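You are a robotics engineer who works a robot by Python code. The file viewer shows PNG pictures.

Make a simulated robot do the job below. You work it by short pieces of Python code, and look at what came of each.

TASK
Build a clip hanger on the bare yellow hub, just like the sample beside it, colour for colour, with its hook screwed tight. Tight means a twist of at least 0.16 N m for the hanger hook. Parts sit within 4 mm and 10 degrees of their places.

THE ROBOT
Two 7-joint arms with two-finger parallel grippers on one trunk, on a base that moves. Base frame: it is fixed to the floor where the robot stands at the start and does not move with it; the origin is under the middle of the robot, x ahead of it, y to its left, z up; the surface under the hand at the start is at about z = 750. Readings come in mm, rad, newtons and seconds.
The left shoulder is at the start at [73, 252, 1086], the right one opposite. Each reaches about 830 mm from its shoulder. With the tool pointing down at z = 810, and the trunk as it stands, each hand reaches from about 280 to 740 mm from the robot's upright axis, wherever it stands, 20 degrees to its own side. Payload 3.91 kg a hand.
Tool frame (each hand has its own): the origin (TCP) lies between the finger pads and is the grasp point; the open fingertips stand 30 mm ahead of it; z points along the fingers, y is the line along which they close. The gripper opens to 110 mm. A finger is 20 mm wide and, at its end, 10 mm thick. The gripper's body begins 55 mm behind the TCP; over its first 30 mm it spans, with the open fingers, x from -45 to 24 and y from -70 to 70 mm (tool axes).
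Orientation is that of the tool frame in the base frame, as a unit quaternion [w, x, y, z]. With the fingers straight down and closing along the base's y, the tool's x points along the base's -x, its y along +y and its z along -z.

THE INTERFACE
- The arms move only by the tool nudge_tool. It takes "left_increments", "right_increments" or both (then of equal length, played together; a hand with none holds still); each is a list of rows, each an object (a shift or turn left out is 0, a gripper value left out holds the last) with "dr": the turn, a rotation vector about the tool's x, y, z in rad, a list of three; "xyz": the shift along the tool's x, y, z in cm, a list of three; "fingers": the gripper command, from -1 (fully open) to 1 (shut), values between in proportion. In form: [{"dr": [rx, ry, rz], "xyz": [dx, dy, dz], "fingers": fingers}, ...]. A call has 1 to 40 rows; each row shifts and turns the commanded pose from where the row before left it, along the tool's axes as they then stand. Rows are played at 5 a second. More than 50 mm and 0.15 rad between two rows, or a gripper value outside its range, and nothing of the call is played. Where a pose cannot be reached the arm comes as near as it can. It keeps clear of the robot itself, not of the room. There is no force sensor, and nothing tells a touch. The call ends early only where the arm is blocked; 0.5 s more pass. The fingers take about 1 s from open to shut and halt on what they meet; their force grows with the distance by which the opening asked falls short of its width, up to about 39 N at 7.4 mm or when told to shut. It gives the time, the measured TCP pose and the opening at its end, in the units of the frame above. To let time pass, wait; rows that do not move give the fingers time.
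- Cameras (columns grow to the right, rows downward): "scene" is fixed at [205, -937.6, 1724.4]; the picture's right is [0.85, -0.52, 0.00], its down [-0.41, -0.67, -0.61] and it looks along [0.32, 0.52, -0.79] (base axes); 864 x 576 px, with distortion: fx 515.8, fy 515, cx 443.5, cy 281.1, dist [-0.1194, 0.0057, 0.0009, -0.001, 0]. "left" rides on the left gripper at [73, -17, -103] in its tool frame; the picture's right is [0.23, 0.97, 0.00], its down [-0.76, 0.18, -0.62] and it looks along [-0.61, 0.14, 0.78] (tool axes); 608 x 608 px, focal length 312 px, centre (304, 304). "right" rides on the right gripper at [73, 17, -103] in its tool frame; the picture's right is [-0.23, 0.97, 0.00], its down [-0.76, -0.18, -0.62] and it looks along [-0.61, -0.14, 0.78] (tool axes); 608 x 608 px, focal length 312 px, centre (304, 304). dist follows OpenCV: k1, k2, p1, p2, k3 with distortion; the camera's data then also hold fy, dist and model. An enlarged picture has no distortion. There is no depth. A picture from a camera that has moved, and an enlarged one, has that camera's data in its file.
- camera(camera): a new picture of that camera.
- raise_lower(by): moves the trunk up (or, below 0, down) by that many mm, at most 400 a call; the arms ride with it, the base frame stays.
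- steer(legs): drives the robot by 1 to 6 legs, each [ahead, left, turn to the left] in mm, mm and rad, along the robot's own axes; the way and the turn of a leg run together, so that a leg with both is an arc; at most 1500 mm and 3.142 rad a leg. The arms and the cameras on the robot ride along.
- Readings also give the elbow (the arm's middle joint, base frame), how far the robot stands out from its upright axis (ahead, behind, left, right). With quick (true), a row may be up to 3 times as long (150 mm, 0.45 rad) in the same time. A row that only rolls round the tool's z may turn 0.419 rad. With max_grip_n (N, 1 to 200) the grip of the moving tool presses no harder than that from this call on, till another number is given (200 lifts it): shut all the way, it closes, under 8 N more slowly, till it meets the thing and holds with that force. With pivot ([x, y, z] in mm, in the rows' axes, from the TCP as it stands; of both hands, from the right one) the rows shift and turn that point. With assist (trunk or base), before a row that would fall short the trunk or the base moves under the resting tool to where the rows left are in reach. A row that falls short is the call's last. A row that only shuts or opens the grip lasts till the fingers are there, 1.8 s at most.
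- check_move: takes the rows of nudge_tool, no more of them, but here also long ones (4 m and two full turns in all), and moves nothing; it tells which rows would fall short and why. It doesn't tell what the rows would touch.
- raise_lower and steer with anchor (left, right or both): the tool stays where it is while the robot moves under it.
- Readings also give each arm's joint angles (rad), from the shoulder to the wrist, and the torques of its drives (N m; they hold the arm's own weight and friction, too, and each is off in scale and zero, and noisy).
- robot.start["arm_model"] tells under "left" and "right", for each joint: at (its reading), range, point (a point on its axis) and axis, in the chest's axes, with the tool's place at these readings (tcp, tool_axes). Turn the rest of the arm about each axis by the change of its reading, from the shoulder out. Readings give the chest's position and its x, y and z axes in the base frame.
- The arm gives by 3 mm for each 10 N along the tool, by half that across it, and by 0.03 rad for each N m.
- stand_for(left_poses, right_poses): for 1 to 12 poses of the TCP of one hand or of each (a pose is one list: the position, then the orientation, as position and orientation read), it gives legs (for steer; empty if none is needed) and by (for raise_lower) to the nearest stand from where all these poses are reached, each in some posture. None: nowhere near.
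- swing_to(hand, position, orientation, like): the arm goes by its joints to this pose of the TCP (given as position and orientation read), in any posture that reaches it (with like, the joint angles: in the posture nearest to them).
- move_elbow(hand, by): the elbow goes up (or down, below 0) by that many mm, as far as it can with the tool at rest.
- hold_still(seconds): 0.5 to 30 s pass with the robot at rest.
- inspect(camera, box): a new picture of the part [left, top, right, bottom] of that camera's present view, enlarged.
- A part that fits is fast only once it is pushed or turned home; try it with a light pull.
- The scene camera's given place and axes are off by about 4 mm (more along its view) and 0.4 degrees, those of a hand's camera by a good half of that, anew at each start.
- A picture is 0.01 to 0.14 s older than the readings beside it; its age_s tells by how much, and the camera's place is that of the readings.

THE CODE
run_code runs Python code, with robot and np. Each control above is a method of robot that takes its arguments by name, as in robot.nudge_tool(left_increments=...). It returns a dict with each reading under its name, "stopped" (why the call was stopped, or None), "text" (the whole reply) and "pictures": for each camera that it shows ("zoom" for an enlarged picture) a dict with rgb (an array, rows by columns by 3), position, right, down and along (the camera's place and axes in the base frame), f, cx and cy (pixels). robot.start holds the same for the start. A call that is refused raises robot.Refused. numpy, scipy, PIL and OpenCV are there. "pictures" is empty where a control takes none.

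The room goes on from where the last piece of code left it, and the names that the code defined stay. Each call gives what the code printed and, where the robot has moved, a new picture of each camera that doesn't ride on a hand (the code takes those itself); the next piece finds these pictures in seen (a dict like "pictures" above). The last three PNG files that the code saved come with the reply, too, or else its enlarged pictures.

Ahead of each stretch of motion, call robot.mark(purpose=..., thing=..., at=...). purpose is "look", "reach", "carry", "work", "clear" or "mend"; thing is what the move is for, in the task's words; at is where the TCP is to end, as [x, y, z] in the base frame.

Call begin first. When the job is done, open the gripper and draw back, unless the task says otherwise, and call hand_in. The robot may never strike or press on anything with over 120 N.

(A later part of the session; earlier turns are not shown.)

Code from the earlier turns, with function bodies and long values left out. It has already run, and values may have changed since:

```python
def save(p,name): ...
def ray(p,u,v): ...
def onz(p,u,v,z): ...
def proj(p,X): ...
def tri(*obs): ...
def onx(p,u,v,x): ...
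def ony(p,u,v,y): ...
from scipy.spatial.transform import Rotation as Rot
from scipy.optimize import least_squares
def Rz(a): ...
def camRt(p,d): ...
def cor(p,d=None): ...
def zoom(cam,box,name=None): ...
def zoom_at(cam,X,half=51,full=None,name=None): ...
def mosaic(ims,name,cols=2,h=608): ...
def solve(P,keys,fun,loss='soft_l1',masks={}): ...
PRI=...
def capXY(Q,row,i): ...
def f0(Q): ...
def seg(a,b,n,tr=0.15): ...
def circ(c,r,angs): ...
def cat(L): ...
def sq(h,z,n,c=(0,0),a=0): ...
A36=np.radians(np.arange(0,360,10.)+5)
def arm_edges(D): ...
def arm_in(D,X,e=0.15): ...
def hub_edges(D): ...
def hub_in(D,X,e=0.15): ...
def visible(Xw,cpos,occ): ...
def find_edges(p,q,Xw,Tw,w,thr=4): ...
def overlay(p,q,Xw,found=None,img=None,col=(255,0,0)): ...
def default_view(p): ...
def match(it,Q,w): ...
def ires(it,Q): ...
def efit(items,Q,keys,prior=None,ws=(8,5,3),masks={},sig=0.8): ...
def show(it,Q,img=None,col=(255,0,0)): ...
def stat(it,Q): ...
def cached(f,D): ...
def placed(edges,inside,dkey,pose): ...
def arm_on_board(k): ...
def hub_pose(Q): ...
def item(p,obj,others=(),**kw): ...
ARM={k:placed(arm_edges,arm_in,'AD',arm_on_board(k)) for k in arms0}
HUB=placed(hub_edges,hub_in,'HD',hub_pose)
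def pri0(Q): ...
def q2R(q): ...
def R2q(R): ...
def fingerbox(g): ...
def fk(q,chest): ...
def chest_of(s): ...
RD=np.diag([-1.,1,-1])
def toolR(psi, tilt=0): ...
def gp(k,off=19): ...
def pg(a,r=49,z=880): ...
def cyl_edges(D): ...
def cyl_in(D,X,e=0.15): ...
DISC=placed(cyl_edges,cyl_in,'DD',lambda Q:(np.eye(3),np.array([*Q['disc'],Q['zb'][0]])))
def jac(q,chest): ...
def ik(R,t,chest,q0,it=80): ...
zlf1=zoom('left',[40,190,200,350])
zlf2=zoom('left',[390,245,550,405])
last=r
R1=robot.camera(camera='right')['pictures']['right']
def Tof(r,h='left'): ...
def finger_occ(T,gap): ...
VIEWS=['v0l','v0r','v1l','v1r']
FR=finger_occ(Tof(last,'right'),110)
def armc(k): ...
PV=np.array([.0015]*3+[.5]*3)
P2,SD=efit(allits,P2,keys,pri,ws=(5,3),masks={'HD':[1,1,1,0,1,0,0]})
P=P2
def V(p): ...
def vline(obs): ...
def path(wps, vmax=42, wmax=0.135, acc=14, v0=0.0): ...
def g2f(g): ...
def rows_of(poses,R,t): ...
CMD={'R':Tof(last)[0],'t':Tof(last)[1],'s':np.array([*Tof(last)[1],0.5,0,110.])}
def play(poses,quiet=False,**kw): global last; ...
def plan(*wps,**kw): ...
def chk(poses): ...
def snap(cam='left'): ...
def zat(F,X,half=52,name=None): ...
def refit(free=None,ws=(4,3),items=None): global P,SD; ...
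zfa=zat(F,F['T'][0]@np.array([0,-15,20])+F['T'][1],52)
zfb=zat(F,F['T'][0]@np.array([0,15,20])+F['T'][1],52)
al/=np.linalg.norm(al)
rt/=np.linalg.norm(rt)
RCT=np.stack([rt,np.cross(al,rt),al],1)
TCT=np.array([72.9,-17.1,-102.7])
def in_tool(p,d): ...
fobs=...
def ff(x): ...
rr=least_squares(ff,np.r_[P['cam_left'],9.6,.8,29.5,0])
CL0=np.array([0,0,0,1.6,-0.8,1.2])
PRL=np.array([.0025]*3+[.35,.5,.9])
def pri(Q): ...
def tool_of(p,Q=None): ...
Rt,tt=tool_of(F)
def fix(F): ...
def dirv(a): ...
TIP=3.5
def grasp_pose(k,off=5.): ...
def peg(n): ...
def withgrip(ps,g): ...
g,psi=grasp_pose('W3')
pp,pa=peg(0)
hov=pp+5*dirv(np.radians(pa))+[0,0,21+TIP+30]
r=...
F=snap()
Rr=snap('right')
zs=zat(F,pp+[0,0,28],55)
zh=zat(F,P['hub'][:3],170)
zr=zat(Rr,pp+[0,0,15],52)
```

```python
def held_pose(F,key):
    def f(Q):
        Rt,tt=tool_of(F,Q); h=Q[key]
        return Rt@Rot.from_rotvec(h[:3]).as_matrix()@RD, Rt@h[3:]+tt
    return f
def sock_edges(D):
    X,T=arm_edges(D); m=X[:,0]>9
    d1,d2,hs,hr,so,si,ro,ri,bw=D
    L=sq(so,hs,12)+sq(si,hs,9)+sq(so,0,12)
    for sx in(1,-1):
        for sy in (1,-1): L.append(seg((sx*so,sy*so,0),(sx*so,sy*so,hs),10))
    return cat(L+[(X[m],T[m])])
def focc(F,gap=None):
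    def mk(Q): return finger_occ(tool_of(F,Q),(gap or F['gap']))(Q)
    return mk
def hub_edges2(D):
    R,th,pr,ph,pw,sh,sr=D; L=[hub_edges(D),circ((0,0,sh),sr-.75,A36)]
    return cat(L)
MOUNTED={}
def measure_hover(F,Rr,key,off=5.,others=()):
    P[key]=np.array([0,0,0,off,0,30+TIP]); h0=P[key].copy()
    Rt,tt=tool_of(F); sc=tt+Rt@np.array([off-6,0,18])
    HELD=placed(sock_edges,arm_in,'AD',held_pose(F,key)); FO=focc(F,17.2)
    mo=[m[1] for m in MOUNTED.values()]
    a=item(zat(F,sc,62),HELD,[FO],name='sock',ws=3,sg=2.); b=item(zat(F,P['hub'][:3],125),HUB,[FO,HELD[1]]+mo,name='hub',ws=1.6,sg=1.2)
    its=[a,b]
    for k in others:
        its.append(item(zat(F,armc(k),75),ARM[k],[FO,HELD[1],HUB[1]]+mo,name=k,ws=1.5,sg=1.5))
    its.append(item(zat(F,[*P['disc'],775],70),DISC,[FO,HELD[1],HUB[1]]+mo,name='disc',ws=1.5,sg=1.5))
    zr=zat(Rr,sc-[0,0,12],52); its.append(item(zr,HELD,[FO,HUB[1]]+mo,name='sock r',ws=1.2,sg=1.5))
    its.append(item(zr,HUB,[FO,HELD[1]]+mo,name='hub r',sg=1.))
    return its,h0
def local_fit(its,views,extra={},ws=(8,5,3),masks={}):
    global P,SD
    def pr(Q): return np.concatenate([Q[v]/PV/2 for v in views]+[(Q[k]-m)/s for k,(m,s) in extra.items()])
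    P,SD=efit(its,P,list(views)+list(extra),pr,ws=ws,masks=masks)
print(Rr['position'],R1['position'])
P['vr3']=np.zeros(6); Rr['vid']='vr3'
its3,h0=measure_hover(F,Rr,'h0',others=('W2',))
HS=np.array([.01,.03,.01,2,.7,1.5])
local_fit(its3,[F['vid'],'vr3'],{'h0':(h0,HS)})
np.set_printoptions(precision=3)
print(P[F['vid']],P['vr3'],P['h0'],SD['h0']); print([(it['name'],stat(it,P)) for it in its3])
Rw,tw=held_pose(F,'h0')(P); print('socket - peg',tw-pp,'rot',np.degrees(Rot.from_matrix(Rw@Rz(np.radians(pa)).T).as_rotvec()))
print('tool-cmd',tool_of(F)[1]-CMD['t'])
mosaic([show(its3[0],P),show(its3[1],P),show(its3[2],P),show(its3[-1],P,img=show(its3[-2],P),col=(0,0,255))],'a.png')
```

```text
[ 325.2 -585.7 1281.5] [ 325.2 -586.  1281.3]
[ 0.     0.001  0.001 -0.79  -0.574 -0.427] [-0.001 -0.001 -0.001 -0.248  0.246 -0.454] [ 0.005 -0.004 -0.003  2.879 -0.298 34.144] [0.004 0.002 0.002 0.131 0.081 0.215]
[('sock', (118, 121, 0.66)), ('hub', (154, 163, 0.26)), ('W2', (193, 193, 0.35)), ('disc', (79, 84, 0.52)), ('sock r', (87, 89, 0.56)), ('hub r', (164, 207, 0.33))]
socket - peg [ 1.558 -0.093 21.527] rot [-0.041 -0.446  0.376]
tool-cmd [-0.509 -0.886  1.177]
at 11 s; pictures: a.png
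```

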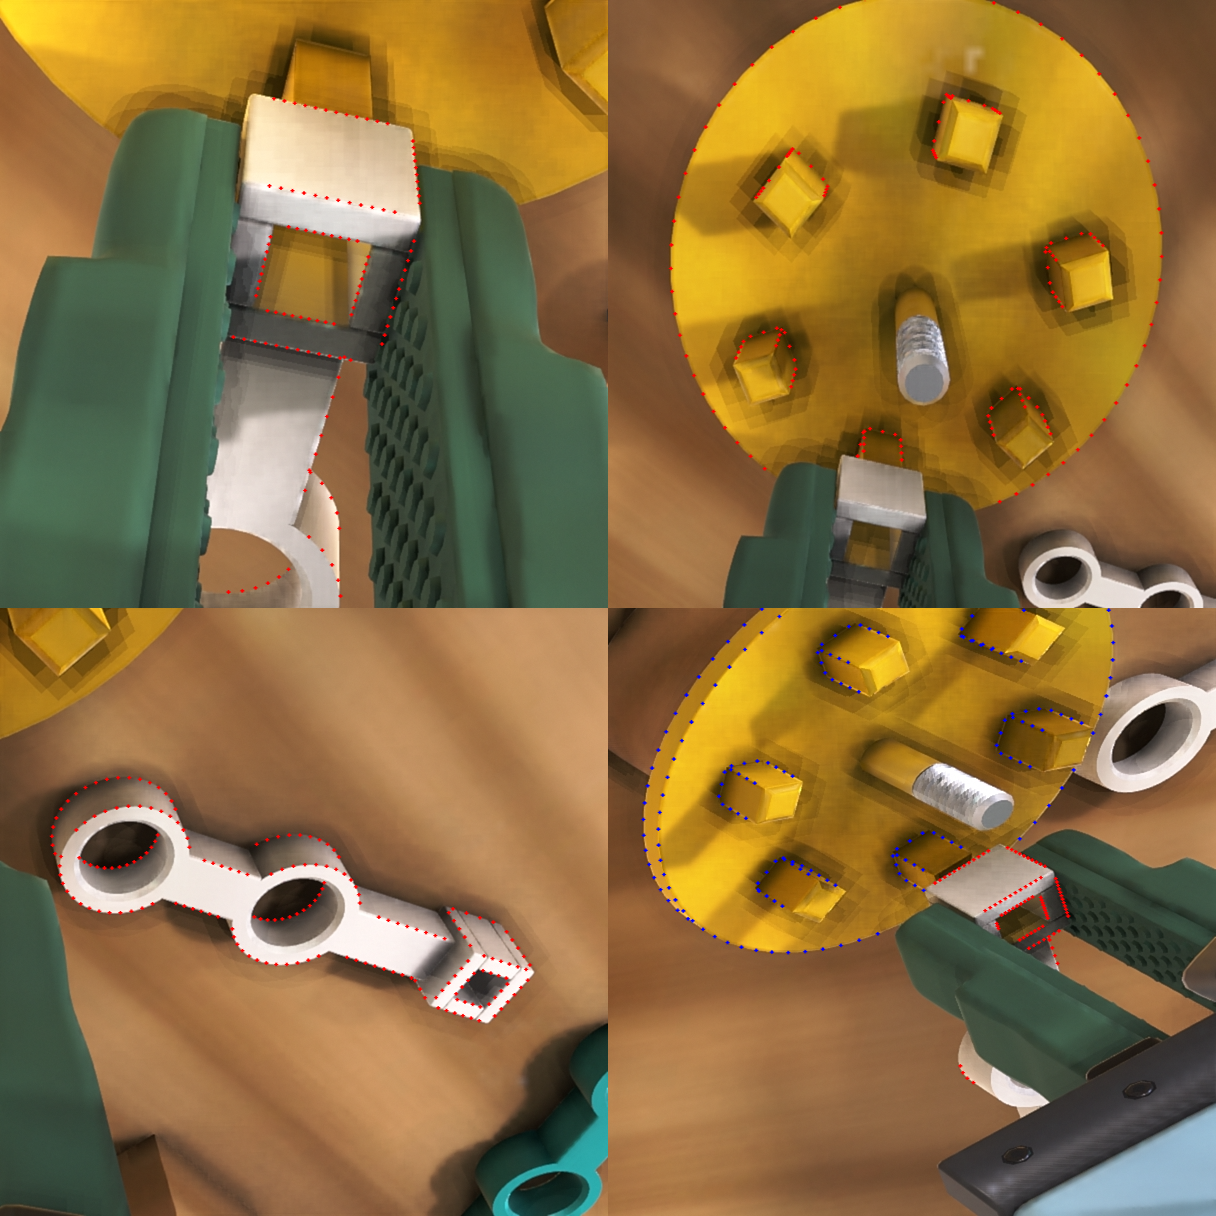

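```python
fix(F)
def seat_target(key,n):
    pp,pa=peg(n); h=P[key]; Rt=toolR(pa); return pp-Rt@h[3:],pa
tg,pa=seat_target('h0',0); print(tg)
r=play(plan(((*(tg+[0,0,18.5]),pa,0,0),1,4),((*(tg+[0,0,10]),pa,0,0),0,4)))
F=snap(); Rr=snap('right'); P['vr']=np.zeros(6); Rr['vid']='vr'
def remeasure(F,Rr,key,n,others=(),fresh=False,off=5.,pic='a.png'):
    old=None if fresh else P[key].copy()
    its,h0=measure_hover(F,Rr,key,off=off,others=others)
    if old is not None: P[key]=old
    local_fit(its,[F['vid'],'vr'],{key:(h0 if fresh else old,HS)})
    pp,pa=peg(n); Rw,tw=held_pose(F,key)(P); np.set_printoptions(precision=2)
    print('held',np.degrees(P[key][:3]),P[key][3:],'view',P[F['vid']][3:],[stat(it,P) for it in its])
    print('socket - peg',tw-pp,'rot',np.degrees(Rot.from_matrix(Rw@Rz(np.radians(pa)).T).as_rotvec()),'tool-cmd',tool_of(F)[1]-CMD['t'])
    if pic: mosaic([show(its[0],P),show(its[1],P),show(its[-1],P,img=show(its[-2],P),col=(0,0,255))],pic,cols=3,h=500)
    return its
its4=remeasure(F,Rr,'h0',0,others=('W2',))
```

```text
[ 548.191 -270.267  882.003]
3 rows; at [ 547.3 -270.7  893.2] err [-0.89 -0.43  1.2 ] rot err deg [ 0.14 -0.08  0.08] gap 15.1 q [ 2.21  0.5  -1.71  1.68  1.65 -1.47  1.66] stopped None
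v4l cam in tool [  72.75  -15.29 -101.  ]
held [ 0.25 -0.26 -0.22] [ 2.78 -0.28 34.31] view [-1.73  0.68 -0.32] [(118, 121, 0.75), (138, 152, 0.55), (184, 184, 0.39), (75, 83, 0.83), (77, 81, 0.63), (161, 193, 0.28)]
socket - peg [-0.62  0.28  9.77] rot [ 0.   -0.24  0.38] tool-cmd [-0.64  0.16 -0.06]
at 12 s; pictures: scene, a.png
```

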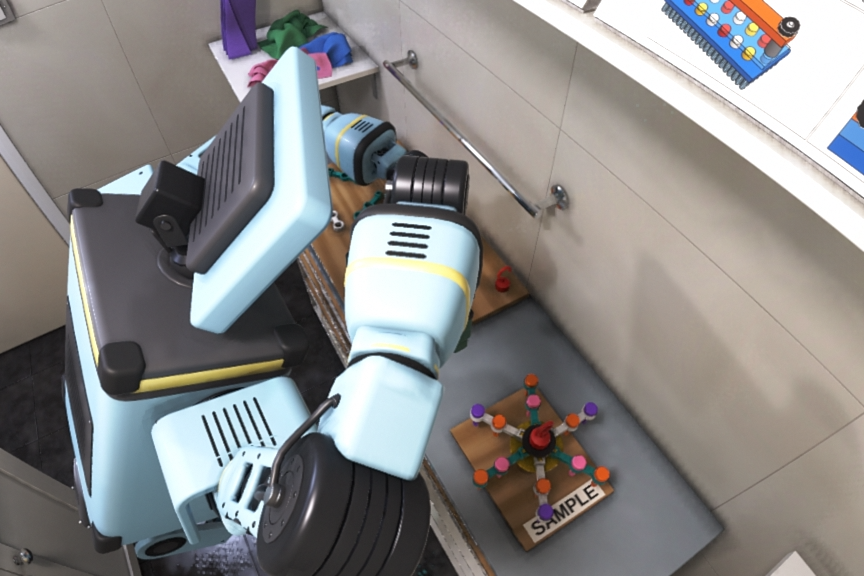

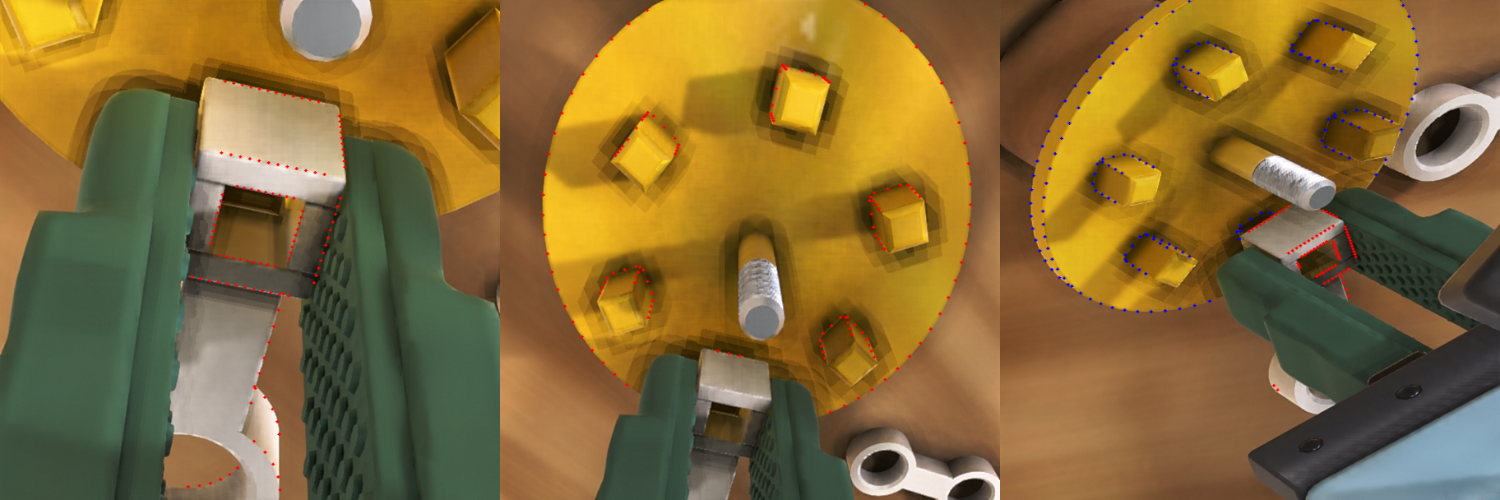

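```python
robot.mark(purpose='work',thing='white arm',at=[float(x) for x in tg])
tq0=np.array(last['left_joint torques'])
r=play(plan(((*(tg+[0.3,-0.1,-5]),pa,0,0),0,4)))
print(np.array(r['left_joint torques'])-tq0)
def force(r,tq0):
    J=jac(np.array(r['left_joint angles']),chest_of(r))[2]; Jv=J[:3]/1000
    return np.linalg.lstsq(Jv.T,np.array(r['left_joint torques'])-tq0,rcond=None)[0]
print('force by the tool',force(r,tq0))
F=snap(); Rr=snap('right'); Rr['vid']='vr'
its5=remeasure(F,Rr,'h0',0,others=('W2',))
```

```text
4 rows; at [ 548.1 -270.3  882.7] err [-0.39  0.07  5.7 ] rot err deg [ 0.03 -0.11  0.08] gap 15.1 q [ 2.19  0.5  -1.71  1.67  1.63 -1.46  1.66] stopped None
[-5.54 -0.42 -3.75  0.05 -0.43  0.63 -0.05]
force by the tool [  2.31  -1.65 -13.05]
v5l cam in tool [  73.21  -16.86 -102.63]
held [ 0.27 -0.23 -0.19] [ 2.94 -0.3  33.99] view [-0.2   0.31 -0.04] [(117, 121, 0.69), (134, 147, 0.43), (179, 179, 0.43), (77, 83, 0.63), (72, 75, 0.47), (158, 185, 0.31)]
socket - peg [-0.66 -0.08  0.78] rot [-0.16 -0.25  0.32] tool-cmd [-0.87  0.07  5.61]
at 13 s; pictures: scene, a.png
```

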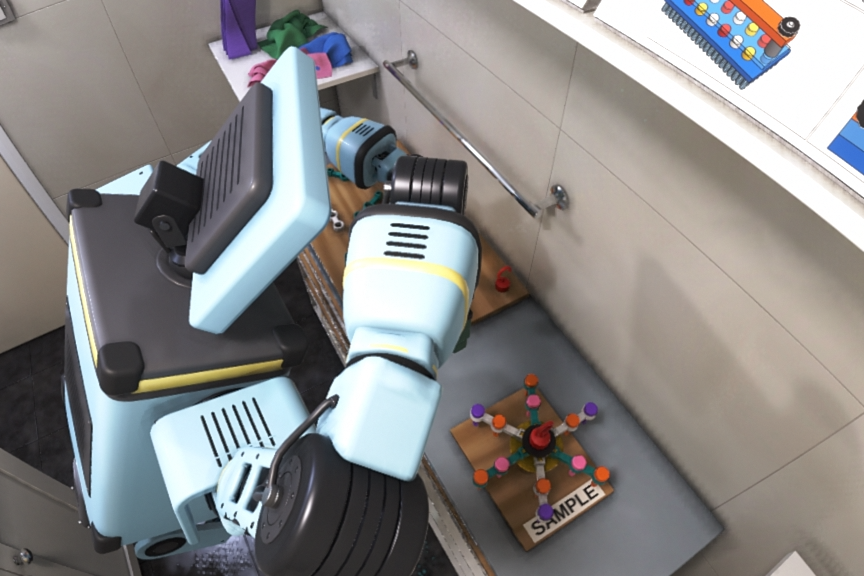

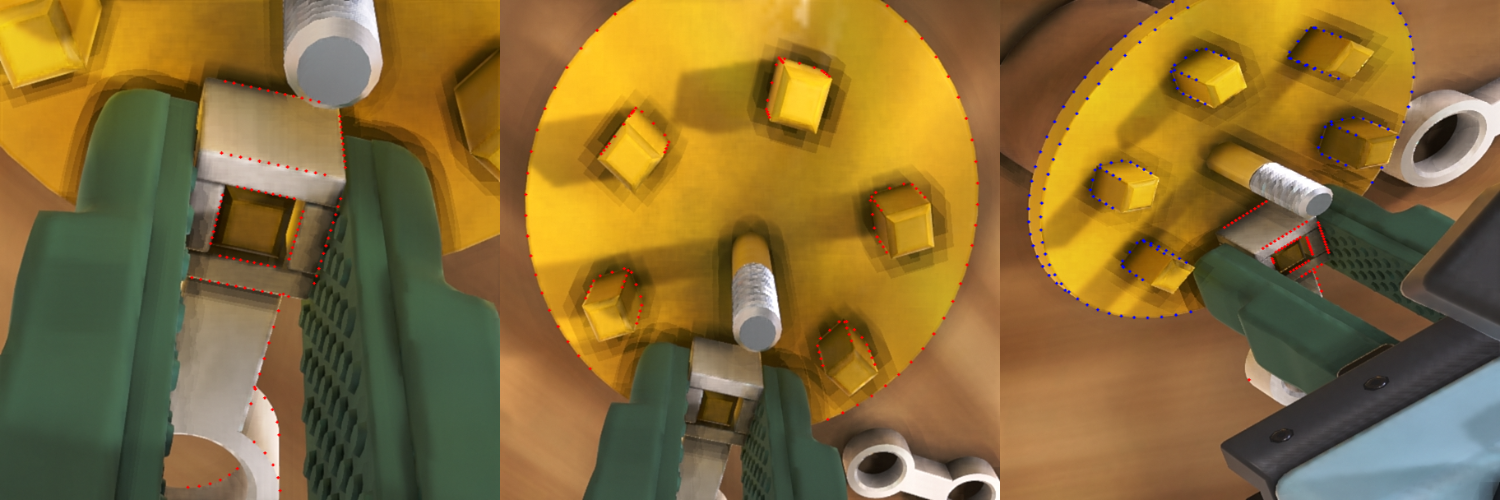

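```python
r=play(plan(((*(tg+[0.,-0.1,2.8]),pa,0,0),0,5)))
print(np.array(r['left_joint torques'])-tq0,'force by the tool',force(r,tq0))
F=snap(); Rr=snap('right'); Rr['vid']='vr'
its6=remeasure(F,Rr,'h0',0,others=('W2',))
```

```text
2 rows; at [ 550.  -272.1  885.7] err [ 1.81 -1.73  0.9 ] rot err deg [ 0.25 -0.05  0.08] gap 15.1 q [ 2.2   0.5  -1.71  1.67  1.63 -1.47  1.66] stopped None
[1.21 0.   0.15 0.58 0.01 0.16 0.02] force by the tool [-1.36  0.4   2.45]
v6l cam in tool [  74.94  -15.02 -100.67]
held [ 0.42 -0.26 -0.21] [ 2.82 -0.28 34.2 ] view [-0.15  1.34  0.27] [(118, 121, 0.83), (133, 148, 0.77), (179, 180, 0.48), (79, 83, 0.9), (72, 75, 0.43), (157, 186, 0.39)]
socket - peg [-0.46 -0.43  1.89] rot [-0.16 -0.27  0.35] tool-cmd [-0.4  -0.42 -0.86]
at 14 s; pictures: scene, a.png
```

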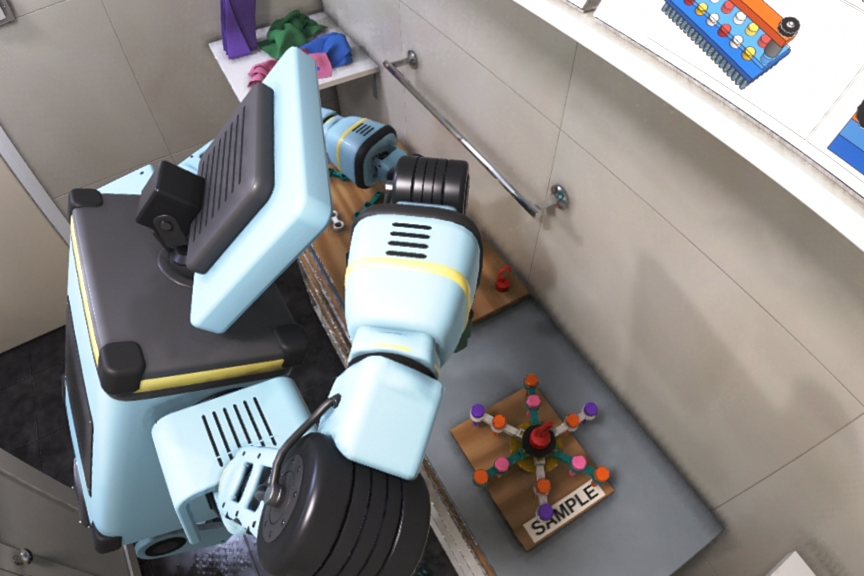

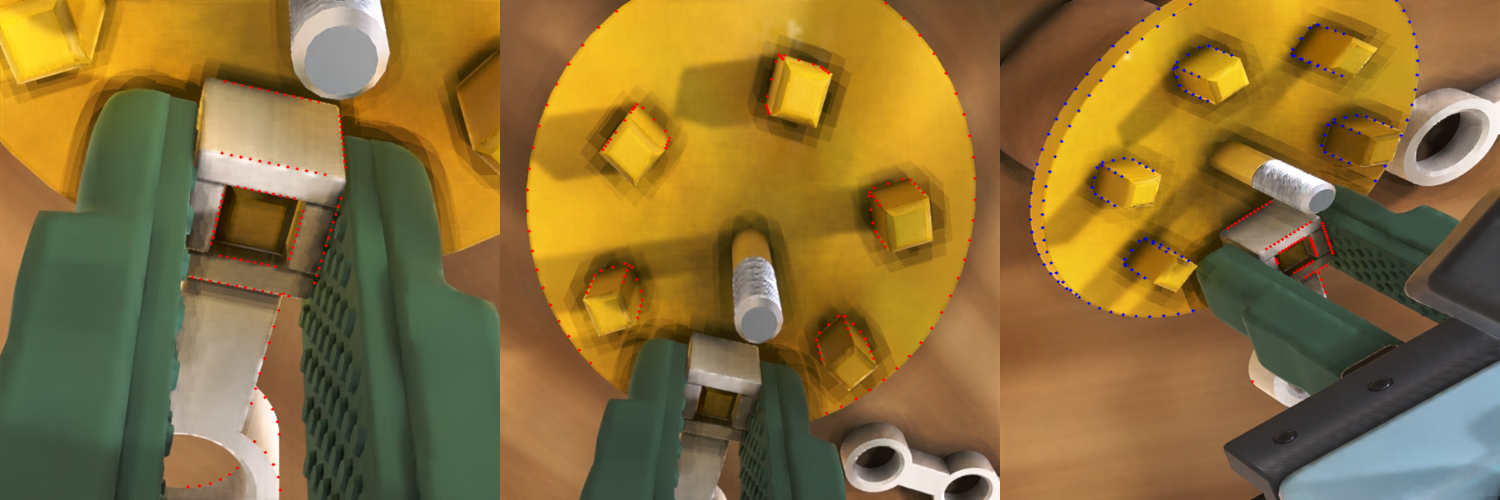

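```python
Psave=dict(P)
for nm,its in (('hover',its3),('in',its4),('press',its5),('pull',its6)):
    P=dict(Psave); vl=its[0]['p']['vid']; vr=its[-1]['p']['vid']
    local_fit(its,[vl,vr],{'h0':(P['h0'].copy(),HS),'hub':(Psave['hub'].copy(),np.array([3,3,3,.1]))},ws=(6,4,3))
    pp,pa_=peg(0); Rw,tw=held_pose(its[0]['p'],'h0')(P)
    print(nm,'hub',P['hub'][:3]-Psave['hub'][:3],np.degrees(P['hub'][3]-Psave['hub'][3]),'sock-peg',tw-pp,'held',P['h0'][3:],'view',P[vl]*[1e3,1e3,1e3,1,1,1],P[vr][3:],[stat(it,P)[2] for it in its],[it['p']['position'] for it in its[:4:3]])
mosaic([show(its6[1],P),its5[0]['p']['rgb'],its6[0]['p']['rgb']],'a.png',cols=3)
P=Psave
```

```text
hover hub [0.03 0.13 0.25] 0.006832766311634797 sock-peg [ 1.56 -0.15 21.5 ] held [ 2.94 -0.35 34.02] view [ 1.89  0.44  1.09 -0.69 -0.19 -0.38] [-0.17  0.3  -0.52] [0.6, 0.31, 0.37, 0.48, 0.52, 0.33] [array([ 493.8, -319.5, 1006.1]), array([ 493.8, -319.5, 1006.1])]
in hub [-0.36  0.17  0.22] 0.6294719164442595 sock-peg [-0.69 -0.18 10.09] held [ 3.02 -0.38 33.89] view [ 0.21 -0.46 -0.38 -0.81  0.31 -0.57] [-0.34  0.22 -0.43] [0.64, 0.3, 0.41, 0.5, 0.43, 0.29] [array([ 490.6, -319.2,  994. ]), array([ 490.6, -319.2,  994. ])]
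press hub [-0.33  0.05  0.21] 0.1620652525786899 sock-peg [-0.68 -0.24  0.87] held [ 3.06 -0.35 33.77] view [ 1.45 -0.44 -1.38  0.37 -0.05 -0.27] [ 0.75 -0.64  0.23] [0.56, 0.31, 0.43, 0.46, 0.41, 0.3] [array([ 491.7, -320.2,  985.2]), array([ 491.7, -320.2,  985.2])]
pull hub [-0.23 -0.    0.91] -0.044631244384726564 sock-peg [-0.59 -0.56  1.79] held [ 3.09 -0.38 33.71] view [ 4.16  1.17  1.94  0.16  1.59 -0.01] [2.4  1.1  0.36] [0.64, 0.47, 0.39, 0.49, 0.34, 0.43] [array([ 491.3, -321.6,  986.1]), array([ 491.3, -321.6,  986.1])]
at 14 s; pictures: a.png
```

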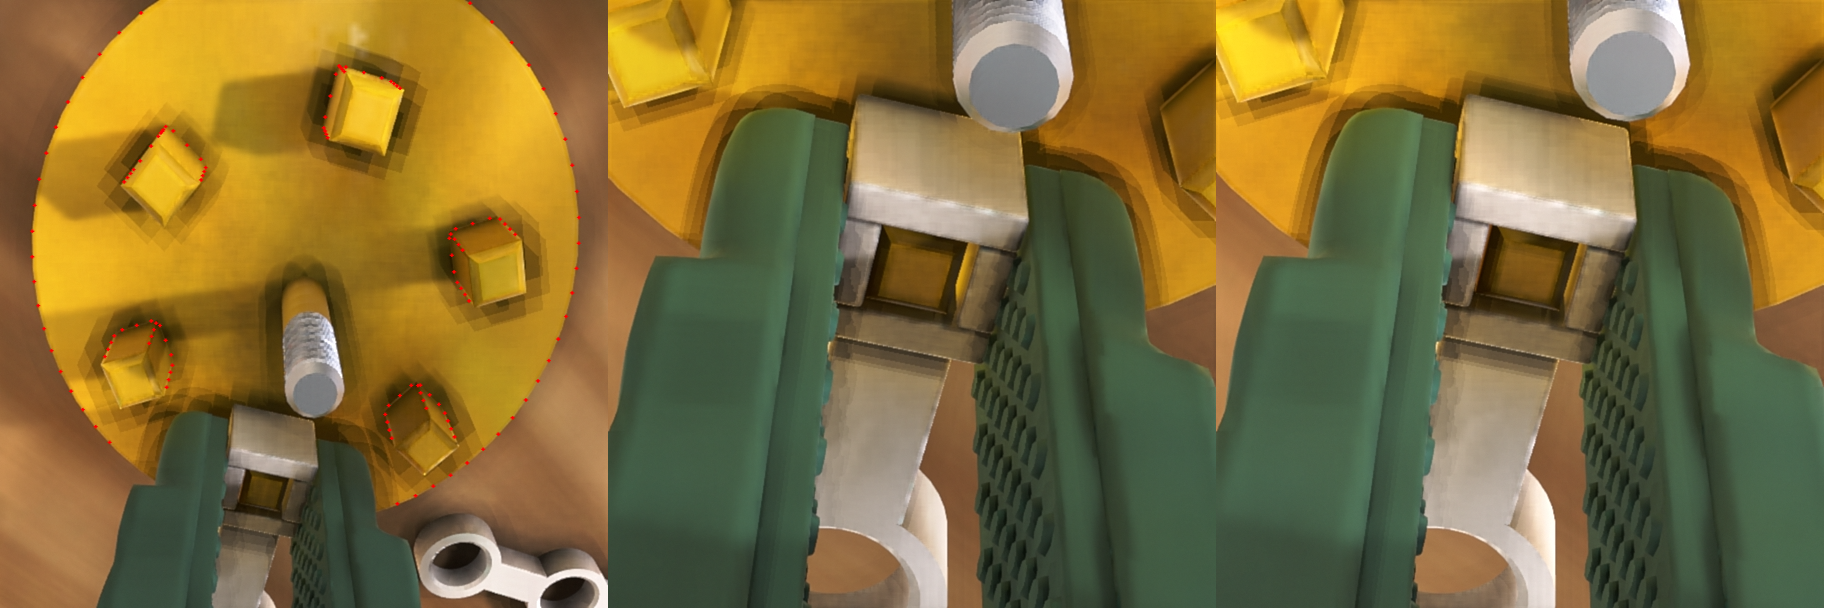

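```python
P['ht']=np.zeros(2)
def hub_pose(Q): return Rot.from_rotvec([*Q['ht'],0]).as_matrix()@Rz(Q['hub'][3]),Q['hub'][:3]
def hub_edges2(D):
    R,th,pr,ph,pw,sh,sr=D; L=[hub_edges(D),circ((0,0,sh),3.0,A36)]
    return cat(L)
def hub_in2(D,X,e=0.15):
    R,th,pr,ph,pw,sh,sr=D; return hub_in([R,th,pr,ph,pw,sh-1.6,sr],X,e)
HUB=placed(hub_edges2,hub_in2,'HD',hub_pose)
Psave=dict(P)
def rehub(its):
    out=[]
    for it in its:
        it=dict(it)
        if it['name'] in('hub','hub r'): it['geo']=HUB[0]; o=it['occ']; it['occ']=(lambda o:lambda Q:[HUB[1](Q)]+o(Q)[1:])(o)
        out.append(it)
    return out
zT3=zat(Rr,armc('T3'),52); zD=zat(Rr,[*P['disc'],775],52)
ex=[item(zT3,ARM['T3'],[FR],name='T3r',ws=2)]
for nm,its in (('hover',its3),('in',its4),('press',its5),('pull',its6+ex)):
    P=dict(Psave); its=rehub(its); vl=its[0]['p']['vid']; vr=its[4]['p']['vid']
    local_fit(its,[vl,vr],{'h0':(P['h0'].copy(),HS),'hub':(Psave['hub'].copy(),np.array([3,3,3,.1])),'ht':(np.zeros(2),np.array([.05,.05])),'HD':(P['HD'].copy(),np.array([1,1,1,1,1,1,1.]))},ws=(8,6,4,3),masks={'HD':[0,0,0,0,0,1,0]})
    Rh,th=hub_pose(P); Rw,tw=held_pose(its[0]['p'],'h0')(P)
    print(nm,'hub',P['hub'][:3]-Psave['hub'][:3],np.degrees(P['hub'][3]-Psave['hub'][3]),'tilt',np.degrees(P['ht']),'stud',P['HD'][5],'sock in hub',Rh.T@(tw-th),np.degrees(Rot.from_matrix(Rh.T@Rw).as_rotvec()),'view',P[vl]*[1e3,1e3,1e3,1,1,1],P[vr][3:],[stat(it,P)[2] for it in its])
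mosaic([show(its[1],P),show(its[5],P),zat(Rr,P['hub'][:3]-[0,0,45],60)['rgb']],'a.png',cols=3)
Ppull=P; P=Psave
```

```text
hover hub [-0.04  0.1   0.23] 0.020345695776489838 tilt [-0.09 -0.02] stud 41.16243167584579 sock in hub [31.2  -0.94 21.61] [-0.37 -0.39  0.4 ] view [ 0.93  0.07  0.78 -0.59 -0.43 -0.45] [ 0.17  0.27 -0.73] [0.63, 0.35, 0.38, 0.47, 0.49, 0.33]
in hub [-0.39  0.14  0.22] 0.6275208650434125 tilt [-0.08  0.03] stud 41.143639392413824 sock in hub [29.23  0.15 10.2 ] [-0.4  -0.41 -0.26] view [-0.4  -0.59 -0.54 -0.78  0.16 -0.6 ] [-0.01  0.4  -0.55] [0.61, 0.35, 0.41, 0.51, 0.51, 0.29]
press hub [-0.32  0.04  0.24] 0.15182510002222635 tilt [-0.07  0.11] stud 41.22346023711654 sock in hub [29.24  0.1   0.99] [-0.49 -0.36  0.14] view [ 1.51 -0.28 -1.32  0.33 -0.04 -0.26] [ 1.03 -0.24  0.17] [0.57, 0.35, 0.44, 0.47, 0.41, 0.31]
pull hub [-0.55 -0.31  0.42] -0.05683175179389684 tilt [ 0.46 -0.81] stud 41.302402831123366 sock in hub [29.32 -0.15  1.33] [-0.34  0.54  0.42] view [-1.62  0.09  0.51  0.36  0.21 -0.27] [ 0.42 -0.71 -0.15] [0.73, 0.33, 0.41, 0.53, 0.49, 0.3, 0.34]
at 14 s; pictures: a.png
```

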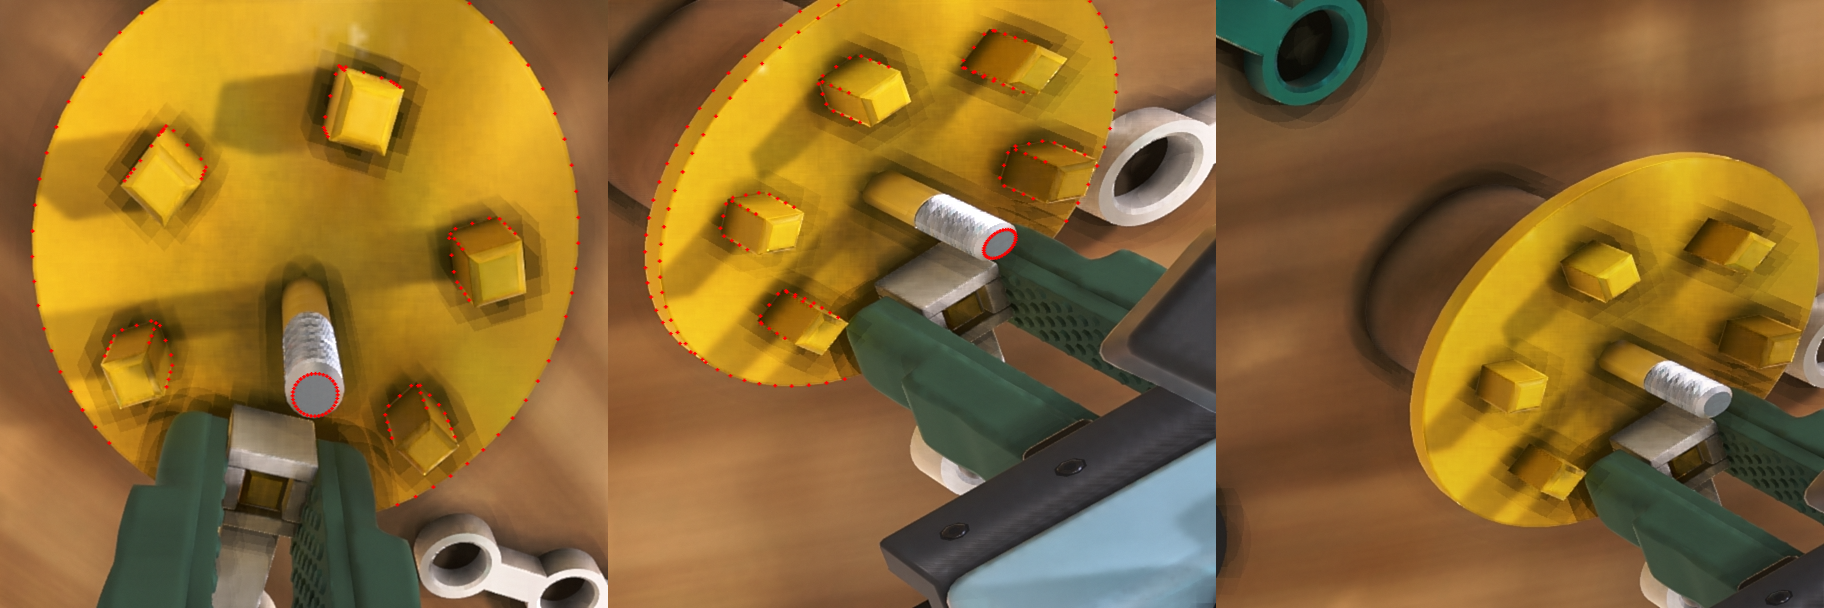

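```python
r=play(plan(((*(tg+[0.,-0.1,4.6]),pa,0,0),0,5)))
print(np.array(r['left_joint torques'])-tq0,'force by the tool',force(r,tq0))
HUB0=Psave['hub'].copy(); P['HD'][5]=41.2
def state(key,n,others=(),fresh=False,off=5.,pic='a.png',refs=('T3',),disc=True):
    global F,Rr,P
    F=snap(); Rr=snap('right'); P['vr']=np.zeros(6); Rr['vid']='vr'
    old=None if fresh else P[key].copy()
    its,h0=measure_hover(F,Rr,key,off=off,others=others)
    if old is not None: P[key]=old
    ex=[item(zat(Rr,armc(k),52),ARM[k],[FR],name=k+'r',ws=2) for k in refs]
    local_fit(its+ex,[F['vid'],'vr'],{key:(h0 if fresh else old,HS),'hub':(HUB0,np.array([1,1,.5,.03])),'ht':(np.zeros(2),np.array([.03,.03]))},ws=(10,6,4,3))
    Rh,th=hub_pose(P); Rw,tw=held_pose(F,key)(P); Rp=Rh@Rz(n*np.pi/3); np.set_printoptions(precision=2)
    print('hub',P['hub'][:3]-HUB0[:3],'yaw %.2f'%np.degrees(P['hub'][3]-HUB0[3]),'tilt',np.degrees(P['ht']),'| socket on peg',Rp.T@(tw-th)-[30,0,0],np.degrees(Rot.from_matrix(Rp.T@Rw).as_rotvec()))
    print('held',np.degrees(P[key][:3]),P[key][3:],'view',P[F['vid']][3:],'tool-cmd',tool_of(F)[1]-CMD['t'],[stat(it,P)[::2] for it in its+ex])
    if pic: mosaic([show(its[0],P),show(its[1],P),show(its[-1],P,img=show(its[-2],P),col=(0,0,255))],pic,cols=3,h=500)
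    return its
its7=state('h0',0,others=('W2',))
```

```text
1 rows; at [ 547.9 -272.5  887.2] err [-0.29 -2.13  0.6 ] rot err deg [ 0.28 -0.17  0.08] gap 15.1 q [ 2.2   0.5  -1.71  1.67  1.64 -1.47  1.66] stopped None
[ 0.84  1.19  0.08  0.84  0.11  0.2  -0.01] force by the tool [-2.52  2.45  2.72]
v7l cam in tool [  73.13  -16.29 -101.  ]
hub [-0.78 -0.51  1.07] yaw -0.03 tilt [ 1.19 -2.19] | socket on peg [-0.58 -0.45  1.97] [-0.28  1.98  0.36]
held [ 0.36 -0.24 -0.19] [ 2.89 -0.14 34.05] view [ 0.4   0.41 -0.67] tool-cmd [-1.2  -1.39 -0.36] [(119, 0.8), (164, 0.31), (182, 0.42), (77, 0.54), (75, 0.39), (194, 0.31), (203, 0.35)]
at 15 s; pictures: scene, a.png
```

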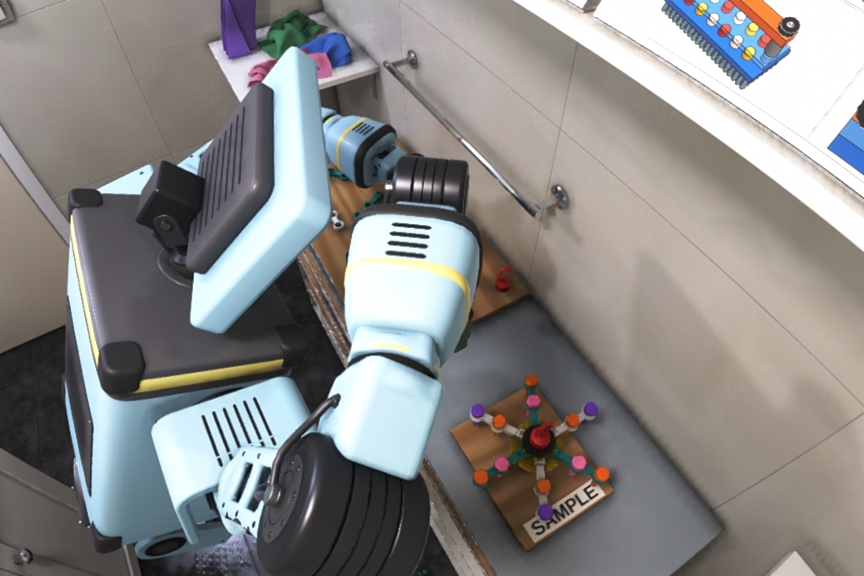

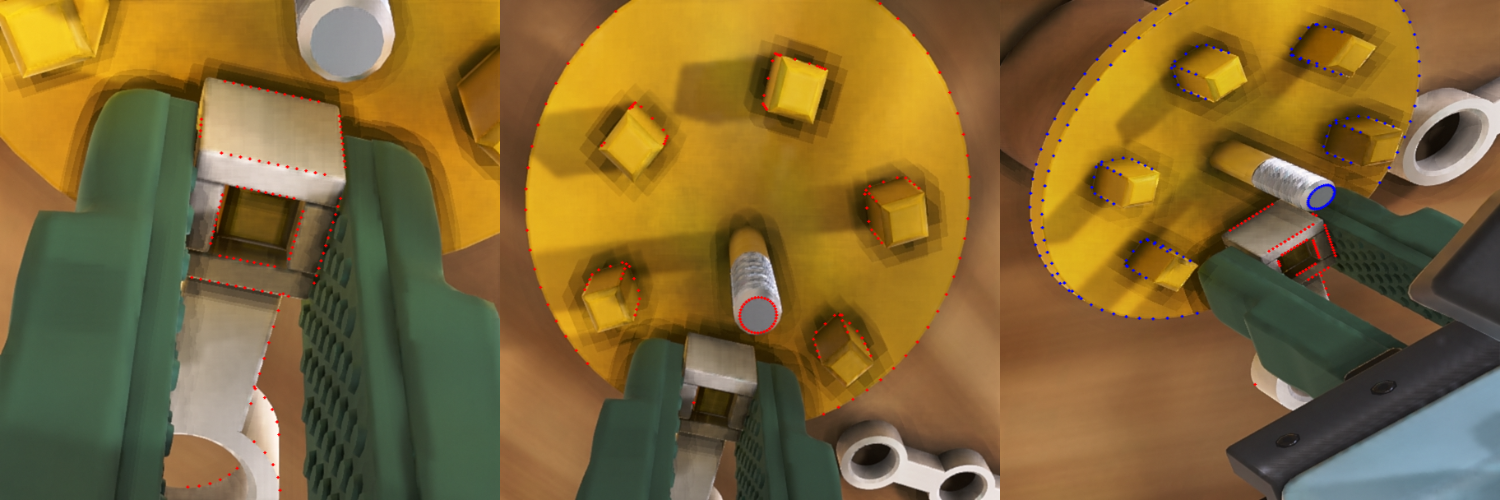

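```python
robot.mark(purpose='clear',thing='white arm',at=[float(x) for x in tg])
r=play(withgrip(plan(((*(tg+[0.,-0.1,-1]),pa,0,0),0,5)),25))
def fetch(k,thing,off=6.,zt=930,op=28,check=True):
    g,psi=grasp_pose(k,off); s=CMD['s']
    robot.mark(purpose='reach',thing=thing,at=[float(x) for x in g])
    ps=withgrip(plan(((s[0],s[1],zt,s[3],0,s[5]),22,25),((g[0],g[1],zt-20,psi,0,op),60,42),((g[0],g[1],g[2]+22,psi,0,op),0,30),((*g,psi,0,op),0,12)),0)
    rr=robot.check_move(left_increments=rows_of(ps,CMD['R'],CMD['t'])[0])
    assert rr['text'].startswith('every row is in reach'),rr['text']
    r=play(ps); assert 12<r['left_finger_gap']<18 and not r['stopped']
def carry_arm(n,thing,off=6.,zt=928,via=None):
    pp,pa=peg(n); hov=pp+off*dirv(np.radians(pa))+[0,0,21.5+TIP+30]; s=CMD['s']
    robot.mark(purpose='carry',thing=thing,at=[float(x) for x in hov-[0,0,21.5]])
    ps=plan(((s[0],s[1],s[2]+20,s[3],0,0),0,16),((s[0],s[1],zt,s[3],0,0),45,42),*(via or []),((hov[0],hov[1],zt,pa,0,0),22,42),((*hov,pa,0,0),0,12))
    rr=robot.check_move(left_increments=rows_of(ps,CMD['R'],CMD['t'])[0])
    assert rr['text'].startswith('every row is in reach'),rr['text']
    r=play(ps); assert 12<r['left_finger_gap']<18 and not r['stopped']
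def mounted_pose(n):
    def f(Q):
        Rh,th=hub_pose(Q); Rp=Rh@Rz(n*np.pi/3); return Rp,th+Rp@np.array([30,0,0.5])
    return f
MOUNTED[0]=placed(arm_edges,arm_in,'AD',mounted_pose(0))
P['hub']=HUB0.copy(); P['ht']=np.zeros(2)
fetch('T3','teal arm')
Rr=snap('right'); Rr['vid']='vr'; zz=zat(Rr,P['hub'][:3]+[45,25,0],75)
a=item(zz,HUB,[MOUNTED[0][1]]); b=item(zz,MOUNTED[0],[HUB[1]])
mosaic([Rr['rgb'],show(b,P,img=show(a,P),col=(0,0,255))],'a.png')
```

```text
3 rows; at [ 546.2 -271.3  880.5] err [-1.99 -0.93 -0.5 ] rot err deg [-0.17  0.19  0.08] gap 25.2 q [ 2.19  0.5  -1.73  1.68  1.64 -1.45  1.66] stopped None
13 rows; at [ 399.9 -414.5  802.7] err [-0.53 -1.37 -1.15] rot err deg [ 0.1   0.06 -0.04] gap 15.0 q [ 2.1   0.15 -1.85  1.89  1.47 -1.3   2.77] stopped None
at 19 s; pictures: scene, a.png
```

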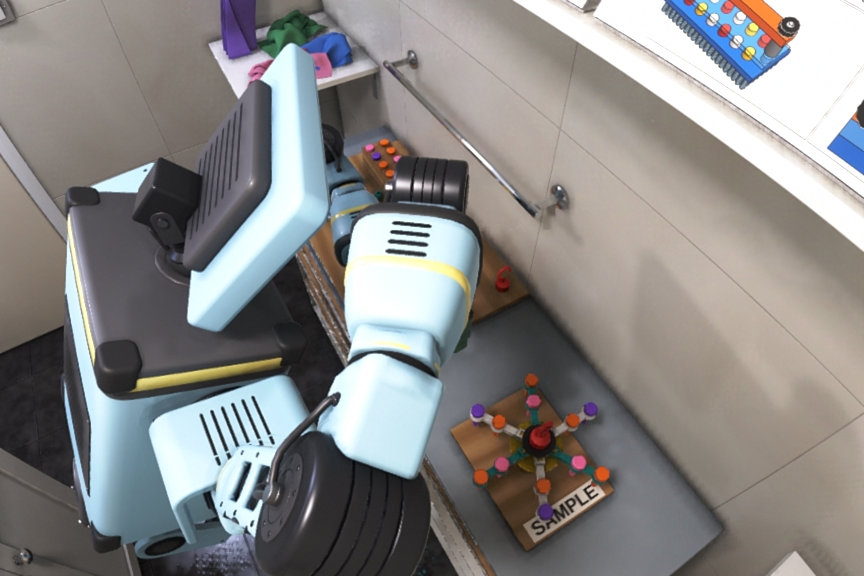

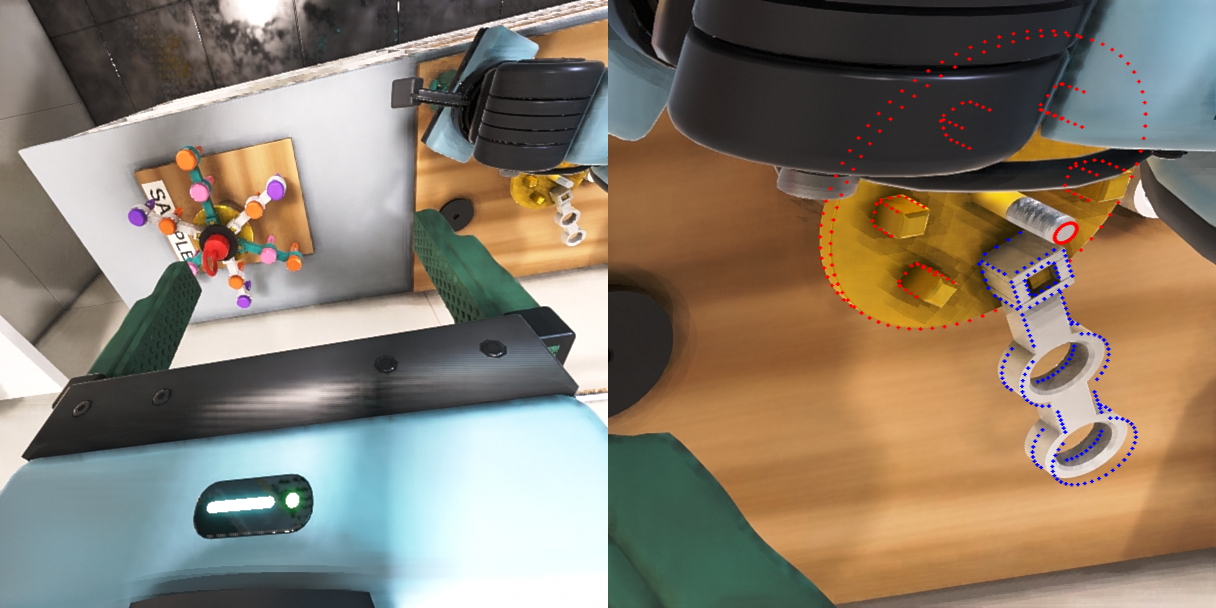

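```python
carry_arm(-1,'teal arm')
def mounted_pose(n):
    def f(Q):
        Rh,th=hub_pose(Q); Rp=Rh@Rz(n*np.pi/3); m=Q['m%d'%(n%6)]
        return Rp@Rot.from_rotvec(m[:3]).as_matrix(),th+Rp@(np.array([30,0,0])+m[3:])
    return f
def mount(n):
    P['m%d'%(n%6)]=np.array([0,0,0,0,0,0.5]); MOUNTED[n%6]=placed(arm_edges,arm_in,'AD',mounted_pose(n))
mount(0)
its=state('h1',-1,others=('W2',),fresh=True,off=6,refs=())
HELD=placed(sock_edges,arm_in,'AD',held_pose(F,'h1')); FO=focc(F,17.2)
def mitems(n,cams='lr',half=(150,60),extra=()):
    R,t=mounted_pose(n)(P); c=t+R@[44,0,10]; oth=[FO,HUB[1],*extra]+[MOUNTED[k][1] for k in MOUNTED if k!=n%6]
    o=[]
    if 'l' in cams: o.append(item(zat(F,c,half[0]),MOUNTED[n%6],oth,ws=1.5,sg=1.5))
    if 'r' in cams: o.append(item(zat(Rr,c,half[1]),MOUNTED[n%6],oth,ws=1.5))
    return o
mi=mitems(0,extra=[HELD[1]])
MS=np.array([.05,.05,.05,.6,.6,2])
local_fit(mi,[],{'m0':(np.array([0,0,0,0,0,.5]),MS)},ws=(12,8,5,3)); print(np.degrees(P['m0'][:3]),P['m0'][3:],[stat(i,P) for i in mi])
mosaic([F['rgb']]+[show(i,P) for i in mi],'b.png',cols=3)
```

```text
18 rows; at [ 549.2 -306.2  904. ] err [-0.95 -1.17  1.14] rot err deg [-0.08  0.14  0.15] gap 15.0 q [ 2.15  0.41 -1.63  1.61  1.62 -1.53  0.64] stopped None
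v8l cam in tool [  75.09  -16.37 -102.66]
hub [-0.4  -0.26  0.07] yaw 0.07 tilt [-0.01  0.05] | socket on peg [-0.79 -0.85 23.88] [-0.2   0.05 -0.24]
held [0.18 0.07 0.21] [ 5.72 -0.28 32.01] view [-0.4   0.57  0.78] tool-cmd [-1.54 -0.13  0.94] [(128, 0.82), (166, 0.29), (117, 0.47), (53, 0.32), (32, 0.44), (156, 0.3)]
[0.02 3.12 0.01] [-0.44 -0.2   1.55] [(190, 190, 0.26), (27, 44, 0.2)]
at 23 s; pictures: scene, a.png, b.png
```

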